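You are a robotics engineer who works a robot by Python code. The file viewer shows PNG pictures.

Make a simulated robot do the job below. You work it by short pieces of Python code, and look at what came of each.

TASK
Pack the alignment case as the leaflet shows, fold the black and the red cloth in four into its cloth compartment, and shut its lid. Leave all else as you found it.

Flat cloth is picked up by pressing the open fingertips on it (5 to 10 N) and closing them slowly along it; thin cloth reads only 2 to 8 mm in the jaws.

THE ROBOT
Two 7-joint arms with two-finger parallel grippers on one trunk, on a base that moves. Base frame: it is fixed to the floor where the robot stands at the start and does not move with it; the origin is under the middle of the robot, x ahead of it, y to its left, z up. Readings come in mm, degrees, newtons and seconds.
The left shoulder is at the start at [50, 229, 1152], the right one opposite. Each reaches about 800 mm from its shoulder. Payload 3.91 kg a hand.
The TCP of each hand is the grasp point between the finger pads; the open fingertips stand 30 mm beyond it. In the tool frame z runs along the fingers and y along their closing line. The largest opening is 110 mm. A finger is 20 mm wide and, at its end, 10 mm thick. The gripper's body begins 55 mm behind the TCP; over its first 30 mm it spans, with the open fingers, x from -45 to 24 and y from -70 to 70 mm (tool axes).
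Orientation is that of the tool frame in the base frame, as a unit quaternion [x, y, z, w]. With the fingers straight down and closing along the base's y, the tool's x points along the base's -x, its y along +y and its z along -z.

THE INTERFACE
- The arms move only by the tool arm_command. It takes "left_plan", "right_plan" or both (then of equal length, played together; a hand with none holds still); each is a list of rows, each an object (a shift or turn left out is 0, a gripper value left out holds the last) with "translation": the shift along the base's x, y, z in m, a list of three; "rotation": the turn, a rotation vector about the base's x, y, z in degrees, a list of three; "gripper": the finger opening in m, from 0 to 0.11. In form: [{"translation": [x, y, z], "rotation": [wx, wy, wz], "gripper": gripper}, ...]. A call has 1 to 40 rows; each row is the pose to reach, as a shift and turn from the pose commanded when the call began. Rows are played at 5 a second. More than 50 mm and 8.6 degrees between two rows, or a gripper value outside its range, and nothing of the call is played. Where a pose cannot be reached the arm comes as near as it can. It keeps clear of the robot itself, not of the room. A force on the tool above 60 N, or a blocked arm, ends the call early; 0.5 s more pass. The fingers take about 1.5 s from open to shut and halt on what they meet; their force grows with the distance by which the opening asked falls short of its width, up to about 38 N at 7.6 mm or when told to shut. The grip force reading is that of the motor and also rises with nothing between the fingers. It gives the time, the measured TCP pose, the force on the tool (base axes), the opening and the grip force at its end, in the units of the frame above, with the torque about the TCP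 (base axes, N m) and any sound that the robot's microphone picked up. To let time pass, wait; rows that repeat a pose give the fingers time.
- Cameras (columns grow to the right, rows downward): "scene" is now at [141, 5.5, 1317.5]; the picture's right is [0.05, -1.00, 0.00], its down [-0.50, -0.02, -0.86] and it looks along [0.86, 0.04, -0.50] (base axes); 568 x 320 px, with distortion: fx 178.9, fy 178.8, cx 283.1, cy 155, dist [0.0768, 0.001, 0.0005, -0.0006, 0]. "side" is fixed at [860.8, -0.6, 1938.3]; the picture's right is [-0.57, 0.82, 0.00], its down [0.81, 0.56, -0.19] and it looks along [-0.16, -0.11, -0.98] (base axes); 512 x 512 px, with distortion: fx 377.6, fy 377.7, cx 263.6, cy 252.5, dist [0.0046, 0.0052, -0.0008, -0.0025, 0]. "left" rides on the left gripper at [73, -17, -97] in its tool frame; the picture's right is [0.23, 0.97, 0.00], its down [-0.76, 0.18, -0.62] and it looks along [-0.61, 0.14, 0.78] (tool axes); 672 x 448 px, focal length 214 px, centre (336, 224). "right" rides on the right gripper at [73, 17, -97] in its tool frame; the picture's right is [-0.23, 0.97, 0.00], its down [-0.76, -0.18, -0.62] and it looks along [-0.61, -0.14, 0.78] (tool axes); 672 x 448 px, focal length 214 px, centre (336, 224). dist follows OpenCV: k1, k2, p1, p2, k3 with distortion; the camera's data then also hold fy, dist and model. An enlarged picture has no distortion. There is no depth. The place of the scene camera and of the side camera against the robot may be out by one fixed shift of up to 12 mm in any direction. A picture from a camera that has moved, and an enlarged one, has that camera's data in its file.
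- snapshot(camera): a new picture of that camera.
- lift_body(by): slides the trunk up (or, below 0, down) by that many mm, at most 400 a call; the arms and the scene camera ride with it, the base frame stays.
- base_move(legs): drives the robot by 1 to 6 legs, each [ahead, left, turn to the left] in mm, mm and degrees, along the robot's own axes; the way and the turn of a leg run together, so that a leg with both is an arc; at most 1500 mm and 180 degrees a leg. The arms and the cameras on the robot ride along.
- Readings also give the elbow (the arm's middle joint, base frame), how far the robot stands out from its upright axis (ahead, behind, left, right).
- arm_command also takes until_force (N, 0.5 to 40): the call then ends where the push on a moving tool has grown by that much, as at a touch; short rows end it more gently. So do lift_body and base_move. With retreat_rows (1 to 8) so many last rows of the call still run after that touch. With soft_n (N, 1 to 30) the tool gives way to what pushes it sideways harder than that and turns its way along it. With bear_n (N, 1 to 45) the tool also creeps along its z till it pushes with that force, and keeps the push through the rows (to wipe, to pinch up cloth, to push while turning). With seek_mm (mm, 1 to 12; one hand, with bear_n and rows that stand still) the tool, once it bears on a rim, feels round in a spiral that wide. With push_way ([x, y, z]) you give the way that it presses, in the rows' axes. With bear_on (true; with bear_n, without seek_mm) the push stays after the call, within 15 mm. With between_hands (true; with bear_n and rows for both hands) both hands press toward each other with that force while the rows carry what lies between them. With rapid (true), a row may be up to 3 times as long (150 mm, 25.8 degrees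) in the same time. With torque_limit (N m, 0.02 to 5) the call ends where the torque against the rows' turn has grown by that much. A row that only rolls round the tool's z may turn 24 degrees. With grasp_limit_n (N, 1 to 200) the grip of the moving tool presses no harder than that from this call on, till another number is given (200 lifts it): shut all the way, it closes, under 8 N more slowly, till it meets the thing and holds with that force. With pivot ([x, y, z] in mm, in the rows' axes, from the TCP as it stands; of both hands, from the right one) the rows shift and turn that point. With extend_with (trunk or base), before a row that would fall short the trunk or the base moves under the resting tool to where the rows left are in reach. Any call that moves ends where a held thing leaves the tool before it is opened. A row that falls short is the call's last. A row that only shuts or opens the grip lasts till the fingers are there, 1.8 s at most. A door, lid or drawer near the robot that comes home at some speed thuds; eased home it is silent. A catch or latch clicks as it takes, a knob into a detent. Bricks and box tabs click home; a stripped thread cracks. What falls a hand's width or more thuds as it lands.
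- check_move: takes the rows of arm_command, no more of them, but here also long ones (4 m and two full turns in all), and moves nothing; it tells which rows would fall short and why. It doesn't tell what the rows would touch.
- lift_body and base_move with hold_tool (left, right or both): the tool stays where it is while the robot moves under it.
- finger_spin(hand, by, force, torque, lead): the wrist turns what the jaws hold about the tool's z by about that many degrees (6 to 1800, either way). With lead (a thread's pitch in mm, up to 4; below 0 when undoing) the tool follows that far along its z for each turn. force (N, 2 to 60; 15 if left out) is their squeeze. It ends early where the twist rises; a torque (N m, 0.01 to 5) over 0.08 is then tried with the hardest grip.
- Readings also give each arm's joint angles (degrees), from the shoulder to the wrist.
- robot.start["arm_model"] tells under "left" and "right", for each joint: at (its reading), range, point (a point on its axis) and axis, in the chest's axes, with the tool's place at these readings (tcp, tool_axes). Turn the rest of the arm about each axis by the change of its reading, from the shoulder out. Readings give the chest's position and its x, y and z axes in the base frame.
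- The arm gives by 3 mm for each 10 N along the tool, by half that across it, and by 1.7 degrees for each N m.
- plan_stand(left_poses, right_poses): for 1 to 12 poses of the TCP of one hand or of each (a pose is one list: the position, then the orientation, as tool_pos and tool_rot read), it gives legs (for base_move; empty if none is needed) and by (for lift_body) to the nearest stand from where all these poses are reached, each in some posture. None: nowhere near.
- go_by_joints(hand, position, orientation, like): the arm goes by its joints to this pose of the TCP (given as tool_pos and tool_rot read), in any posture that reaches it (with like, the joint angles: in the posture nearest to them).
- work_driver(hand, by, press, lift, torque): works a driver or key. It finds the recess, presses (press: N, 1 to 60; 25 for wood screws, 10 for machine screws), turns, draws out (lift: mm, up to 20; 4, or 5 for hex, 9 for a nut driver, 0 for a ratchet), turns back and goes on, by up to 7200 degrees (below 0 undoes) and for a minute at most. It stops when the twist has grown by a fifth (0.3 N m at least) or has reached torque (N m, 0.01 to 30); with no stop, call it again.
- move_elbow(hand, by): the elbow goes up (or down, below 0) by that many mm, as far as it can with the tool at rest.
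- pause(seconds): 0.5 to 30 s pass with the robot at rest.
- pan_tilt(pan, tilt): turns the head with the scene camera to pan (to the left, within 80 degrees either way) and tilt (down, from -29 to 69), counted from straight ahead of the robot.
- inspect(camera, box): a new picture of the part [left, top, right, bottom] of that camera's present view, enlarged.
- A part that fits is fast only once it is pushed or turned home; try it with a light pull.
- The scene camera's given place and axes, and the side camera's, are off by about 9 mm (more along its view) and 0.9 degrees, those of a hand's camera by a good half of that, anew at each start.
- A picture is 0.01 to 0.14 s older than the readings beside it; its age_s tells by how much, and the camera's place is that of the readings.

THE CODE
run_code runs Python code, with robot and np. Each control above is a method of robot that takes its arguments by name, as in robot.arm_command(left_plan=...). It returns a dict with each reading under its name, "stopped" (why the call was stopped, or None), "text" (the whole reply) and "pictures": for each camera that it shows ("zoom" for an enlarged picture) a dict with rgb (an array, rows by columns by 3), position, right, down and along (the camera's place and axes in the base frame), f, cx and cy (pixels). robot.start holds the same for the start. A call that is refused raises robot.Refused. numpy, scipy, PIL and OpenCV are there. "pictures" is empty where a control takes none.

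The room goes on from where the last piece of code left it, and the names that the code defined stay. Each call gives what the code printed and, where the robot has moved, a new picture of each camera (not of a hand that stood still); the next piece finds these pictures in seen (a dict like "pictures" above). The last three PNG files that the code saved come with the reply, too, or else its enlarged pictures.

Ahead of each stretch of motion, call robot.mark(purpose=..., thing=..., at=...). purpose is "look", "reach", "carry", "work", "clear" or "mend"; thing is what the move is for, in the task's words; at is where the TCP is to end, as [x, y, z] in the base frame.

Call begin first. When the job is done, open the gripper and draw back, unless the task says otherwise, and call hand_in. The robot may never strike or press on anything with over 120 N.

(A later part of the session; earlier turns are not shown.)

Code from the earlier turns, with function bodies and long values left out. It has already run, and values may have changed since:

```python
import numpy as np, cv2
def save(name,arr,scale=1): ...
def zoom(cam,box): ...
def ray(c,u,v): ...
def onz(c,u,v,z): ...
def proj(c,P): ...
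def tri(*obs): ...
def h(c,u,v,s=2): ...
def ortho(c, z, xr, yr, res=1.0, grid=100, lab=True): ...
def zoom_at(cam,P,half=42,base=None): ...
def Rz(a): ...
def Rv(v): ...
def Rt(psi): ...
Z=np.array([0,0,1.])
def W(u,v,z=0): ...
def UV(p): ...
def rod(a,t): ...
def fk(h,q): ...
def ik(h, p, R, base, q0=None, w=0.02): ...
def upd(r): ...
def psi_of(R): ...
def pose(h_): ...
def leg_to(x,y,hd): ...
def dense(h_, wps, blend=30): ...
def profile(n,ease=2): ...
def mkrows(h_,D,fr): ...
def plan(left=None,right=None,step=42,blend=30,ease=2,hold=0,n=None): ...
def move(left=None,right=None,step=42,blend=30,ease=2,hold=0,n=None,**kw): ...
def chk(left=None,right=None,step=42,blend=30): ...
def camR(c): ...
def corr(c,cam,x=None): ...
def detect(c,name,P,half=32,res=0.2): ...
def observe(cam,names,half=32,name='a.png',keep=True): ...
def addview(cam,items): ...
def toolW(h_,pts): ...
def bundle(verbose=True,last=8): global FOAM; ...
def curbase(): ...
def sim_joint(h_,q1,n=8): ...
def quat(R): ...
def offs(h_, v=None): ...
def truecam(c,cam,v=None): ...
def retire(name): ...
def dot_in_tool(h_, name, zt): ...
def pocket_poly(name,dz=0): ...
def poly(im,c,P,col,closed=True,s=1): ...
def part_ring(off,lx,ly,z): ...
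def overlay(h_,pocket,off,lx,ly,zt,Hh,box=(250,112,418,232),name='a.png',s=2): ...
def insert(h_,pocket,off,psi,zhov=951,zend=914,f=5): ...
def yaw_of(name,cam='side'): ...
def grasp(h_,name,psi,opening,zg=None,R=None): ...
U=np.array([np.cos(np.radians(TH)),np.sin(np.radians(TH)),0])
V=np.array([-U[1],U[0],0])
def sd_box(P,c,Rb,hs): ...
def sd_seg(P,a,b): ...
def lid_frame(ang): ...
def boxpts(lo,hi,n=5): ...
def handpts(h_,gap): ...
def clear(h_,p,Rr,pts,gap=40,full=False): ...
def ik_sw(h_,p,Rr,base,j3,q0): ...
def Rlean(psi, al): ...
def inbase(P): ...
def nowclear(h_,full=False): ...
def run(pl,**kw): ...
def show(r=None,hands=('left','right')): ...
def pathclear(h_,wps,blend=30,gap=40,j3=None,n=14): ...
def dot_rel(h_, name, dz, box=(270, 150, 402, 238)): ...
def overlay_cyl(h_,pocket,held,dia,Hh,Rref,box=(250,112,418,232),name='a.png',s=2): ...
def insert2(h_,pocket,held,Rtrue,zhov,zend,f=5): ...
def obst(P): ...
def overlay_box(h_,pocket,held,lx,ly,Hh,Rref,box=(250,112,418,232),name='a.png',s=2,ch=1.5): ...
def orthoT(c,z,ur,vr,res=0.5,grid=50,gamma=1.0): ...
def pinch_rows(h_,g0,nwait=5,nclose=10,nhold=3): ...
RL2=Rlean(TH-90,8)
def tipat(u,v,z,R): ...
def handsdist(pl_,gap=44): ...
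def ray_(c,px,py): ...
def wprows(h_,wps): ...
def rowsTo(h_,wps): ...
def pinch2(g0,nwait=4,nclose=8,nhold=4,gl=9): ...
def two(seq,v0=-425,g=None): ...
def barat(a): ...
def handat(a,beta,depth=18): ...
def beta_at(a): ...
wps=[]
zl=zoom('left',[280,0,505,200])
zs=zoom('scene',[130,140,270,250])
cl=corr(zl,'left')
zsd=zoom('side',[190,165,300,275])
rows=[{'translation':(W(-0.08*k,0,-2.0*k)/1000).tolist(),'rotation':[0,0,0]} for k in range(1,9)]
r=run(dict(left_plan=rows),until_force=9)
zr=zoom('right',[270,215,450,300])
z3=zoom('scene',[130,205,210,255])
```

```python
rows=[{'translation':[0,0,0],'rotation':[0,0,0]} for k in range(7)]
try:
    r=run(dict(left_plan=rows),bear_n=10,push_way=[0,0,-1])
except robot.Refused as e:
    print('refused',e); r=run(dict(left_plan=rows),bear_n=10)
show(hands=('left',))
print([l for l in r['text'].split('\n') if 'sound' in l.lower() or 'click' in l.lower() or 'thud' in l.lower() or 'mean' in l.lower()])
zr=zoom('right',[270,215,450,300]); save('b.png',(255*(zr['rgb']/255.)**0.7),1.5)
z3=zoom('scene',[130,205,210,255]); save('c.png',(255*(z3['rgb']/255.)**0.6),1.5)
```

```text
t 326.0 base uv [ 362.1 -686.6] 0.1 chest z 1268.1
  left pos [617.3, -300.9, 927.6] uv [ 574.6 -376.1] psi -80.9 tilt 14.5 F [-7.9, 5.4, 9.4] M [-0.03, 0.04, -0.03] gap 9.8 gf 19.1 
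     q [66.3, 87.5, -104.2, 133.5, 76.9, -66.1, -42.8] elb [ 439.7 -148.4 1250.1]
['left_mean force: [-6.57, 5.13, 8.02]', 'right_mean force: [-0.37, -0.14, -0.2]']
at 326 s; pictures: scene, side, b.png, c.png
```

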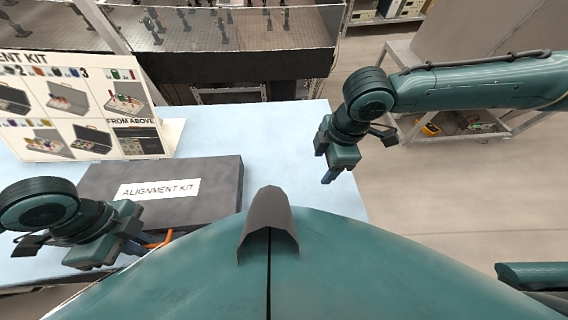

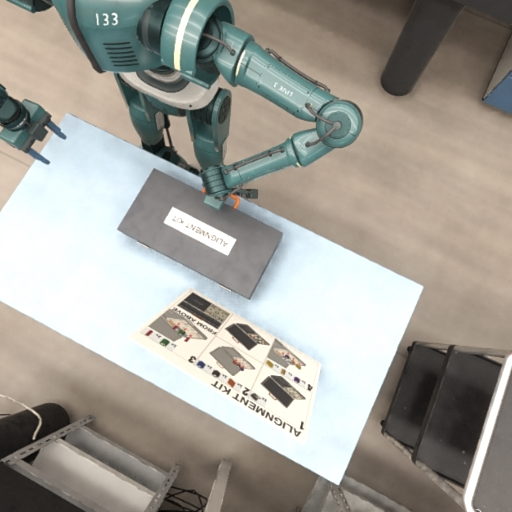

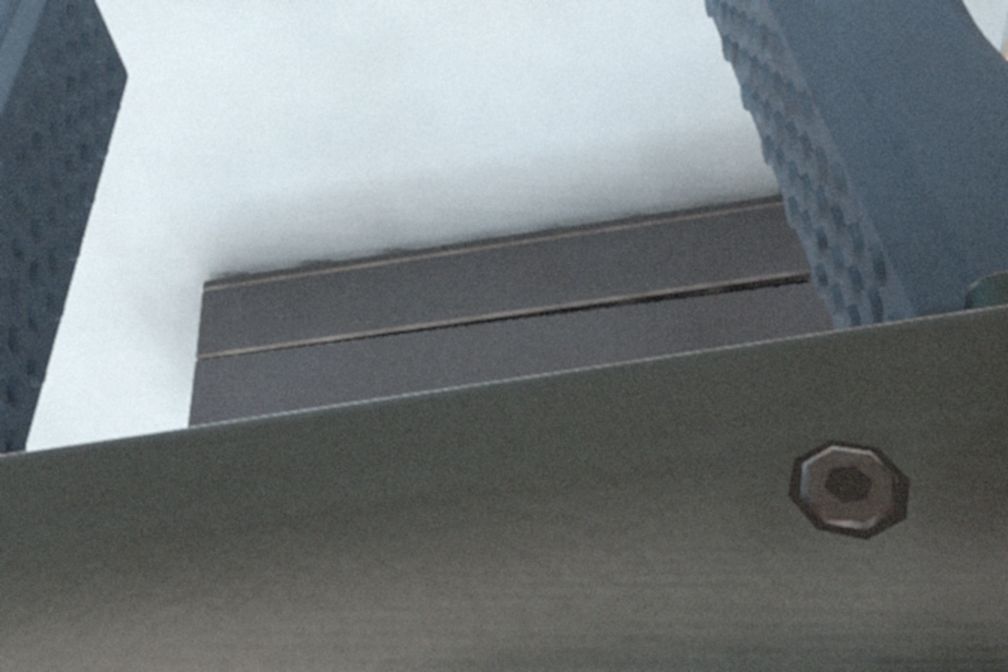

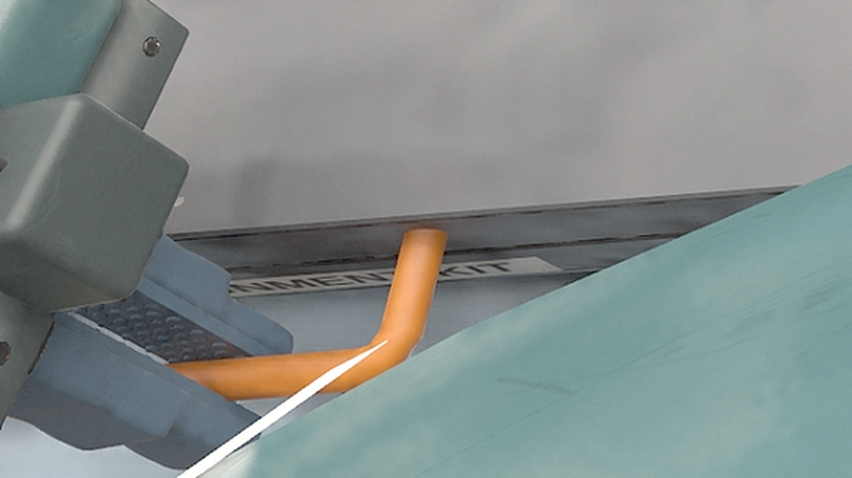

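```python
zr=zoom('right',[300,238,420,300]); cr=corr(zr,'right')
def orthoV(c,v0,ur,zr_,res=0.2,gamma=0.7):
    us=np.arange(ur[1],ur[0],-res); zs_=np.arange(zr_[1],zr_[0],-res); B,A=np.meshgrid(zs_,us,indexing='ij')
    P=A.ravel()[:,None]*U+v0*V+B.ravel()[:,None]*Z
    uv=proj(c,P).reshape(A.shape+(2,)).astype(np.float32)
    im=cv2.remap(np.ascontiguousarray(c['rgb']),uv[...,0],uv[...,1],cv2.INTER_CUBIC); return (255*(im/255.)**gamma).astype(np.uint8),us,zs_
im,us,zs_=orthoV(cr,-584,(600,820),(850,925)); save('a.png',im)
g=im.astype(float).mean(2)
for u_ in (800,780,750,720,690,660,640):
    i=np.argmin(abs(us-u_)); col=g[:,i-12:i+12].mean(1)
    print(u_,' '.join('%d'%col[np.argmin(abs(zs_-z_))] for z_ in np.arange(884,900,1.0)), '| bottom', ' '.join('%d'%col[np.argmin(abs(zs_-z_))] for z_ in np.arange(856,866,1.0)))
zl=zoom('left',[380,0,520,160]); save('b.png',(255*(zl['rgb']/255.)**0.5),1.5)
zsd=zoom('side',[240,215,300,305]); save('c.png',(255*(zsd['rgb']/255.)**0.7),1.5)
```

```text
800 117 115 119 118 117 116 118 120 118 154 160 106 122 121 123 123 | bottom 211 208 202 194 180 161 146 121 104 103
780 114 113 113 115 114 116 116 119 120 135 173 95 120 123 123 123 | bottom 201 197 196 189 180 163 151 132 95 97
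750 113 112 112 112 113 115 113 117 118 117 148 141 50 118 118 119 | bottom 199 199 197 195 188 176 153 117 108 97
720 111 111 112 113 112 112 113 115 114 115 123 157 94 57 116 116 | bottom 203 203 200 198 194 184 169 152 141 102
690 105 105 104 105 106 106 107 107 110 111 110 138 139 45 48 114 | bottom 199 197 195 193 189 184 175 159 147 119
660 105 104 103 104 104 104 105 103 106 108 106 110 139 91 51 50 | bottom 192 190 185 183 180 178 170 157 140 119
640 102 103 101 101 103 101 102 99 101 101 103 104 130 121 49 48 | bottom 182 180 178 175 171 168 162 154 135 124
at 326 s; pictures: a.png, b.png, c.png
```

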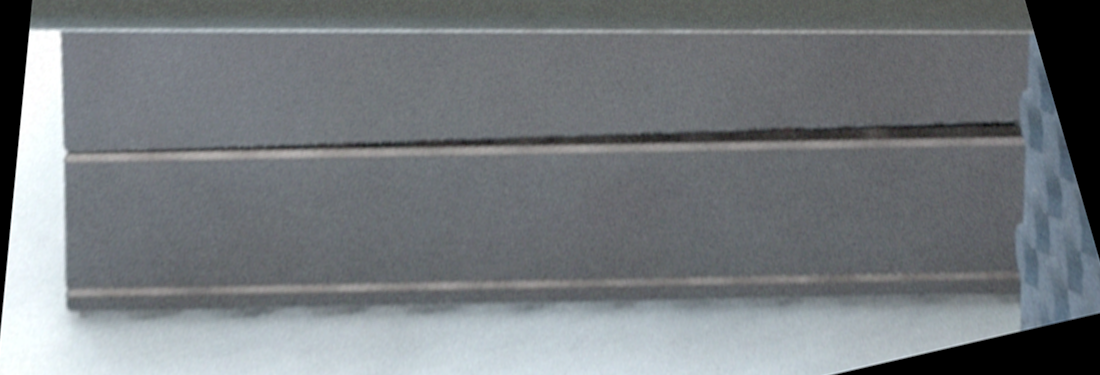

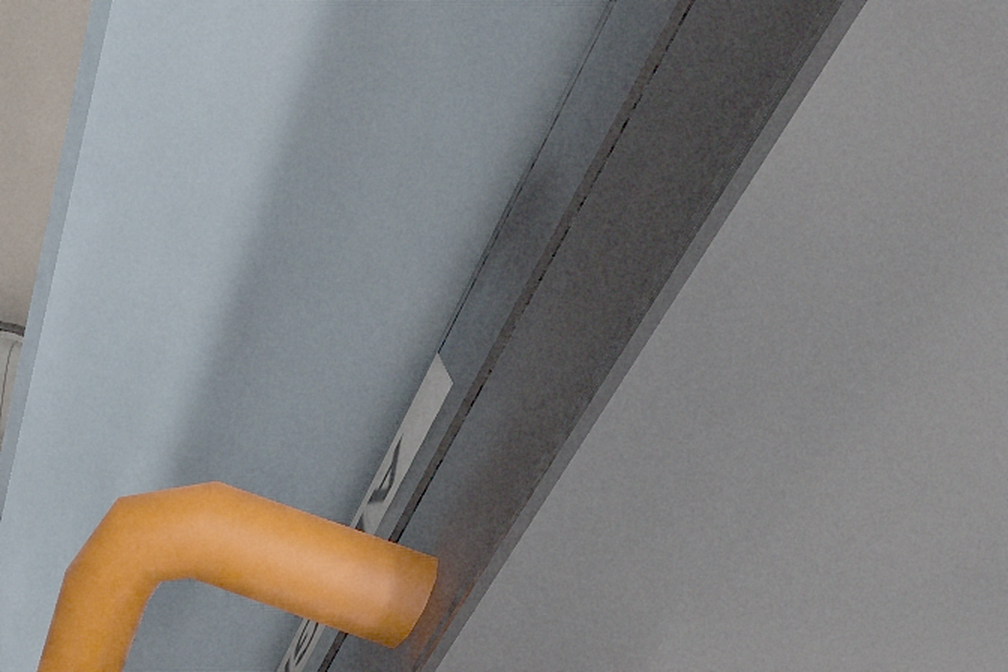

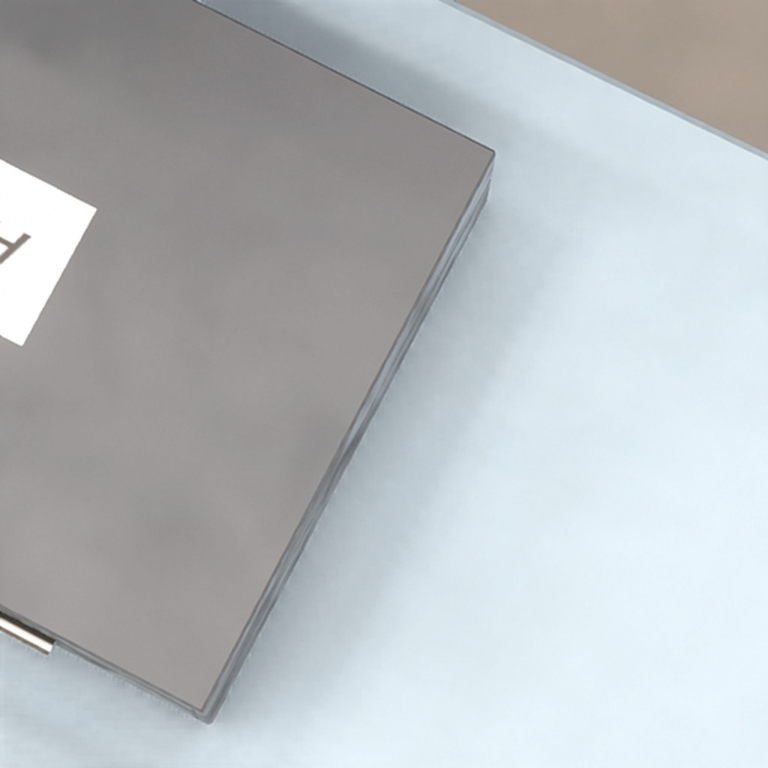

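```python
p0,R0_=pose('left'); print(UV(p0))
Rp=Rv(4*V)@RL2
robot.mark(purpose='reach',thing='lid: front edge, to press it home',at=tipat(628,-379,926,Rp).tolist())
wps=[(p0,R0_,22),(p0-3*R0_[:,2],R0_,22),(p0-16*R0_[:,2],R0_,22),(p0-34*R0_[:,2],Rv(10*V)@RL2,22),(tipat(596,-379,945,Rv(7*V)@RL2),Rv(7*V)@RL2,16),(tipat(618,-379,943,Rp),Rp,8),(tipat(627,-379,937,Rp),Rp,4),(tipat(628,-379,933,Rp),Rp,4)]
rows=wprows('left',wps); print(robot.check_move(left_plan=rows)['text'])
r=run(dict(left_plan=rows)); show(hands=('left',))
def seam(name='a.png'):
    zr=zoom('right',[300,238,420,300]); cr=corr(zr,'right')
    im,us,zs_=orthoV(cr,-584,(600,820),(850,925)); save(name,im); return im
_=seam()
```

```text
[ 574.6 -376.1  927.6]
every row is in reach
['heard: click']
t 329.1 base uv [ 362.1 -686.7] 0.1 chest z 1267.9
  left pos [674.7, -292.9, 960.2] uv [ 632.5 -375.4] psi -82.3 tilt 8.9 F [-0.4, 0.1, 0.0] M [0.0, -0.04, 0.02] gap 2.8 gf 0.0 
     q [69.8, 86.9, -97.3, 132.3, 78.6, -67.2, -44.0] elb [ 445.7 -149.3 1253.1]
at 329 s; pictures: scene, left, side, a.png
```

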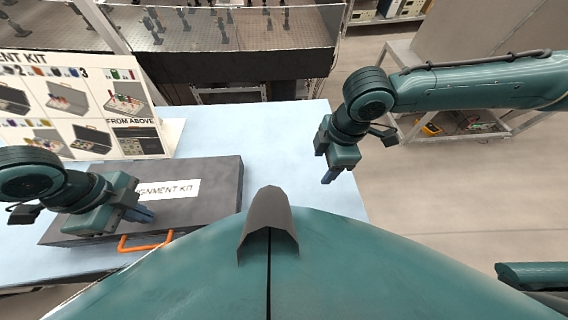

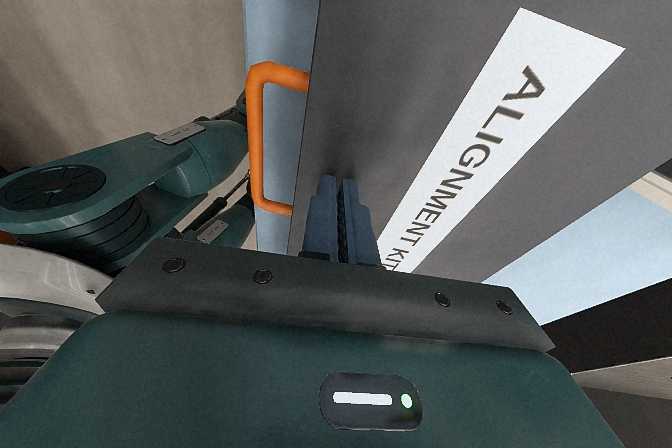

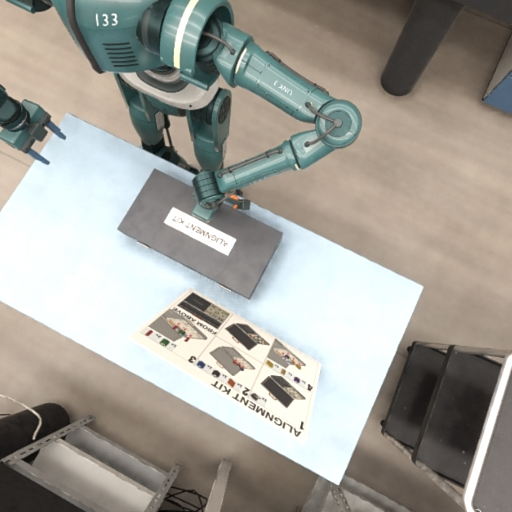

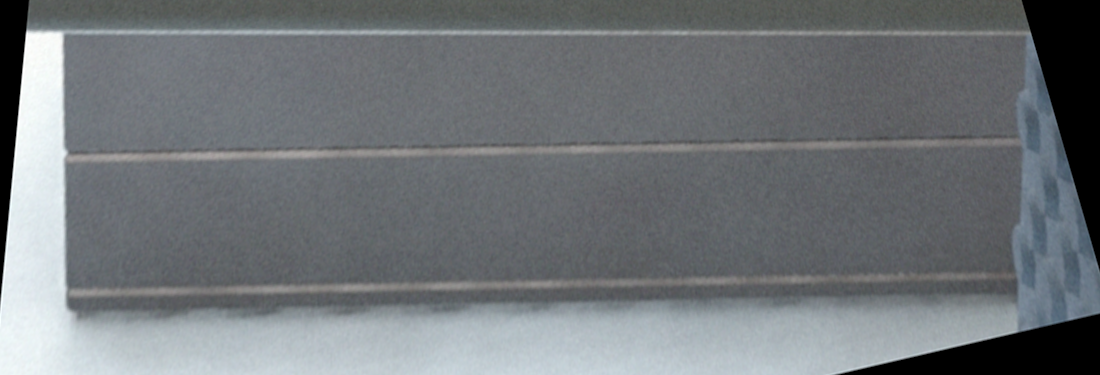

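```python
L=[(W(635,-368,1000),Rp,30),(W(650,-250,1075),Rp,70)]
chk(L,None,step=30)
robot.mark(purpose='clear',thing='lid: draw back',at=W(650,-250,1075).tolist())
r=move(L,None,step=30,blend=25,ease=3,grasp_limit_n=200); show()
_=seam()
z=zoom('side',[0,90,440,460]); save('b.png',z['rgb'],2)
zs=zoom('scene',[0,30,380,290]); save('c.png',zs['rgb'],2)
```

```text
9 rows: every row is in reach
t 331.5 base uv [ 362.1 -686.7] 0.1 chest z 1267.5
  left pos [675.5, -166.8, 1074.6] uv [ 649.2 -250.4] psi -82.2 tilt 8.9 F [-0.4, 0.1, 0.1] M [-0.01, -0.04, 0.01] gap 68.6 gf 0.1 
     q [83.6, 101.3, -85.5, 119.5, 99.0, -89.2, -71.7] elb [ 371.2 -149.8 1274. ]
  right pos [795.6, -714.9, 1029.9] uv [ 699.4 -809.2] psi 97.3 tilt 7.8 F [-0.4, -0.3, 0.1] M [0.04, -0.05, -0.02] gap 69.2 gf 0.1 
     q [84.4, 46.9, -94.5, 128.3, 82.6, -77.9, -8.3] elb [  637.2 -1128.1  1243.9]
at 331 s; pictures: scene, left, side, a.png, b.png, c.png
```

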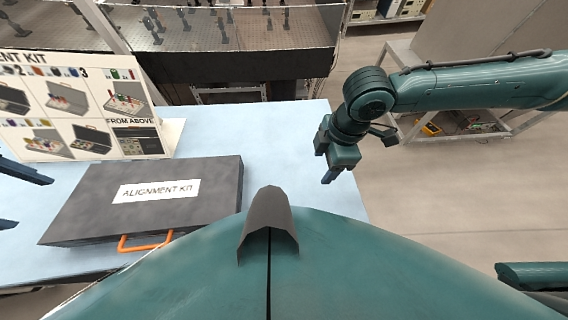

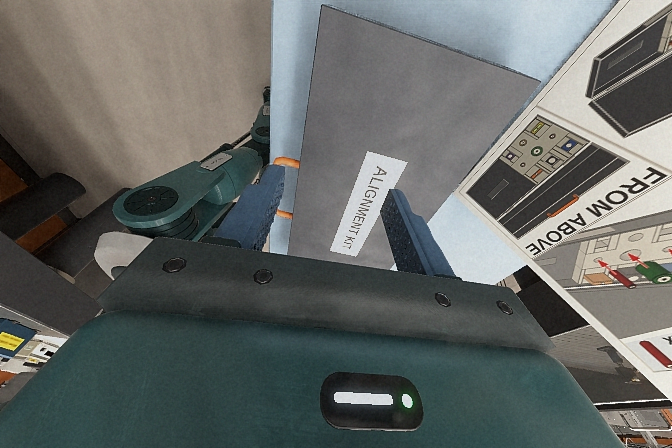

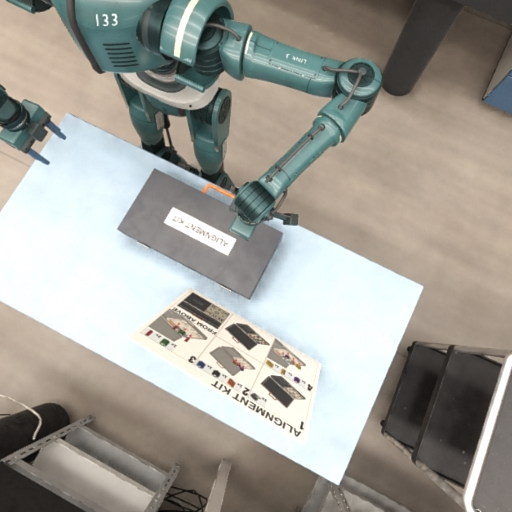

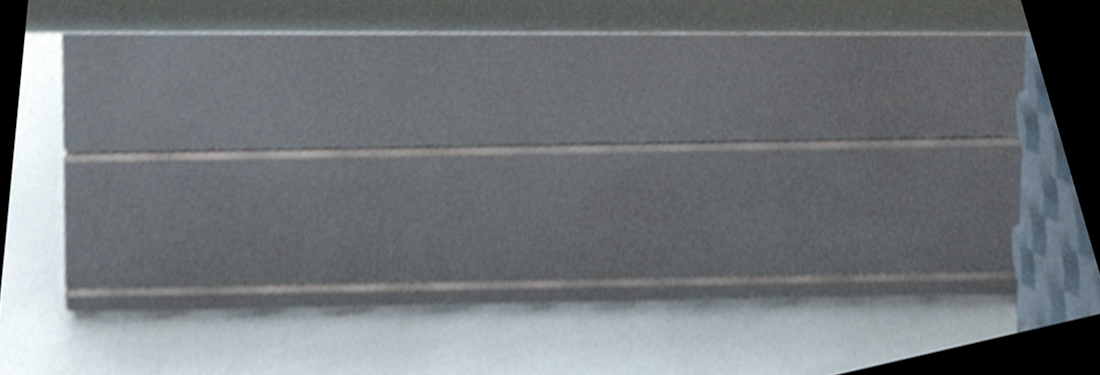

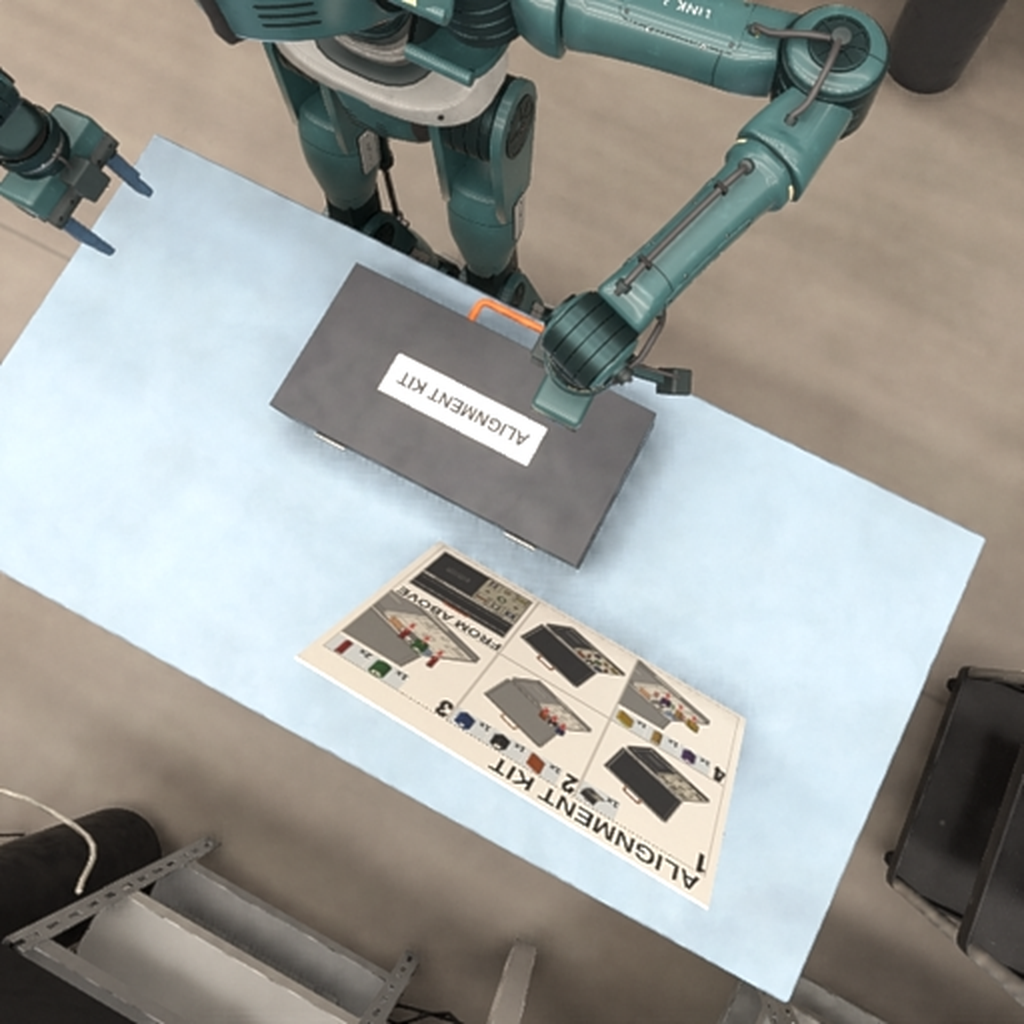

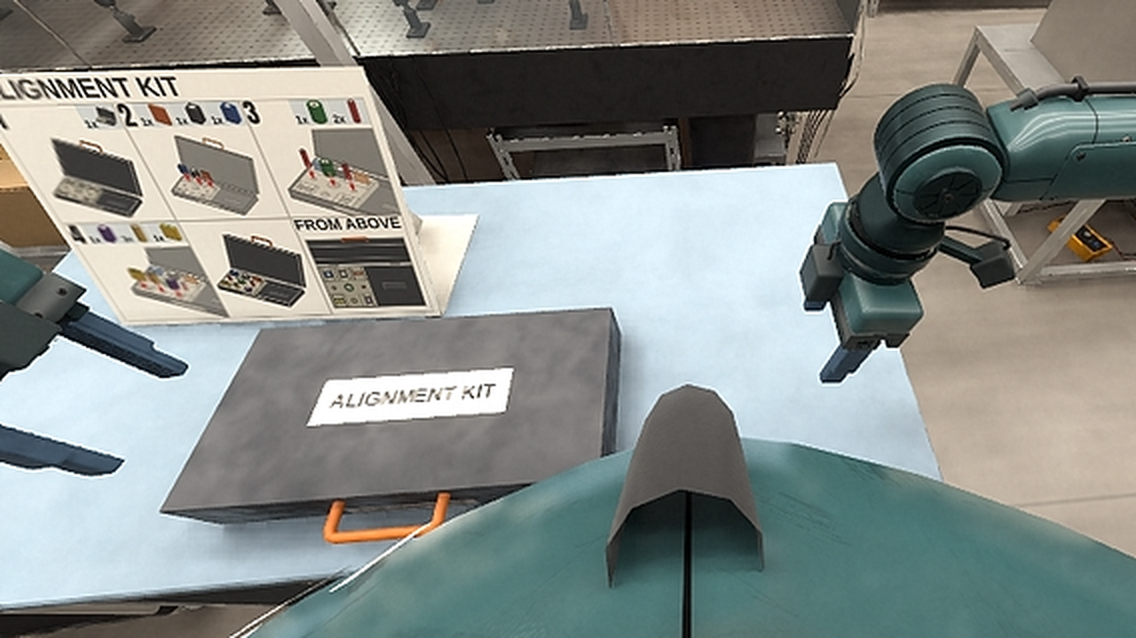

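```python
a=robot.start['pictures']['side']['rgb']; b=robot.snapshot(camera='side')['pictures']['side']['rgb']
save('a.png',np.hstack([a,b,(a.astype(int)+b)//2]),1.2)
```

```text
at 331 s; pictures: a.png
```

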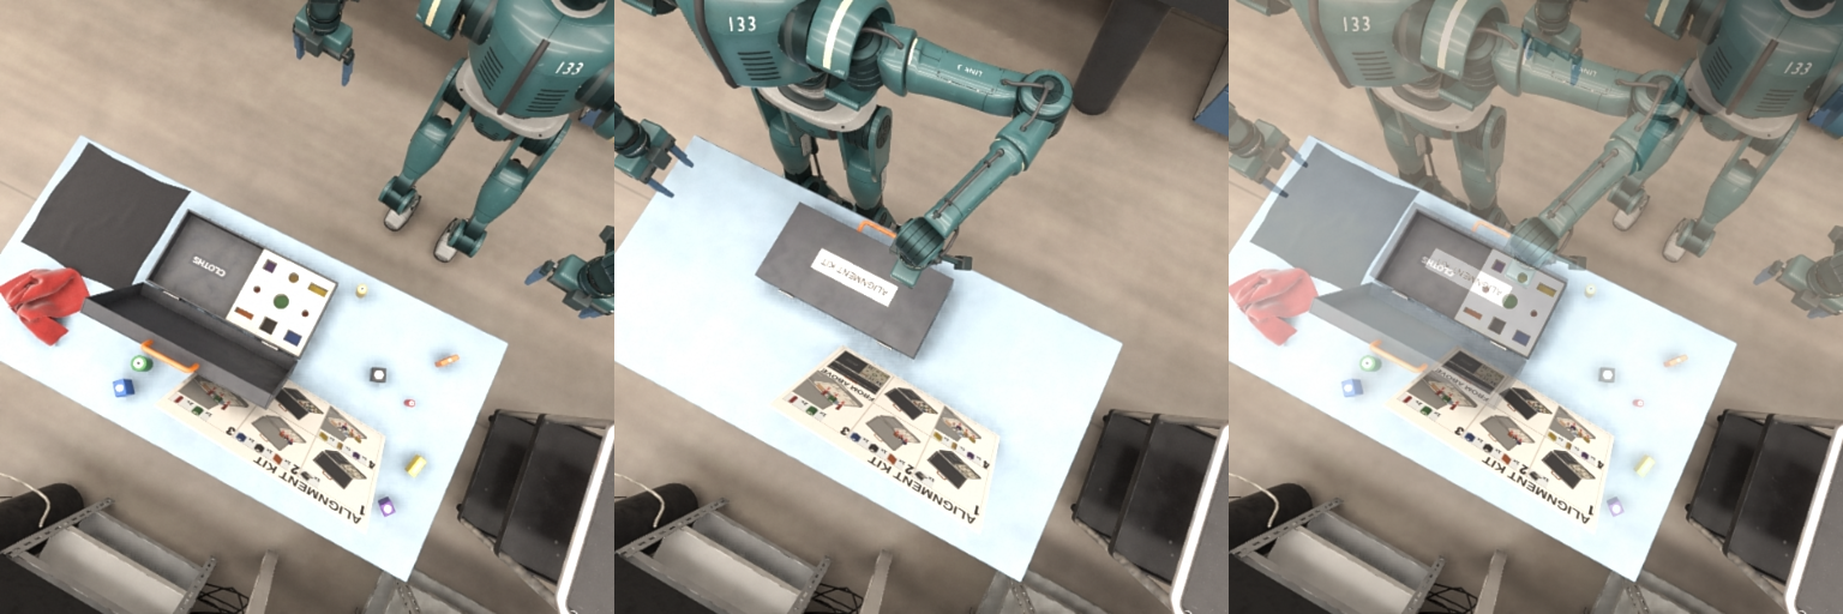

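Request:
hand_in()

```text
Handed in.
```

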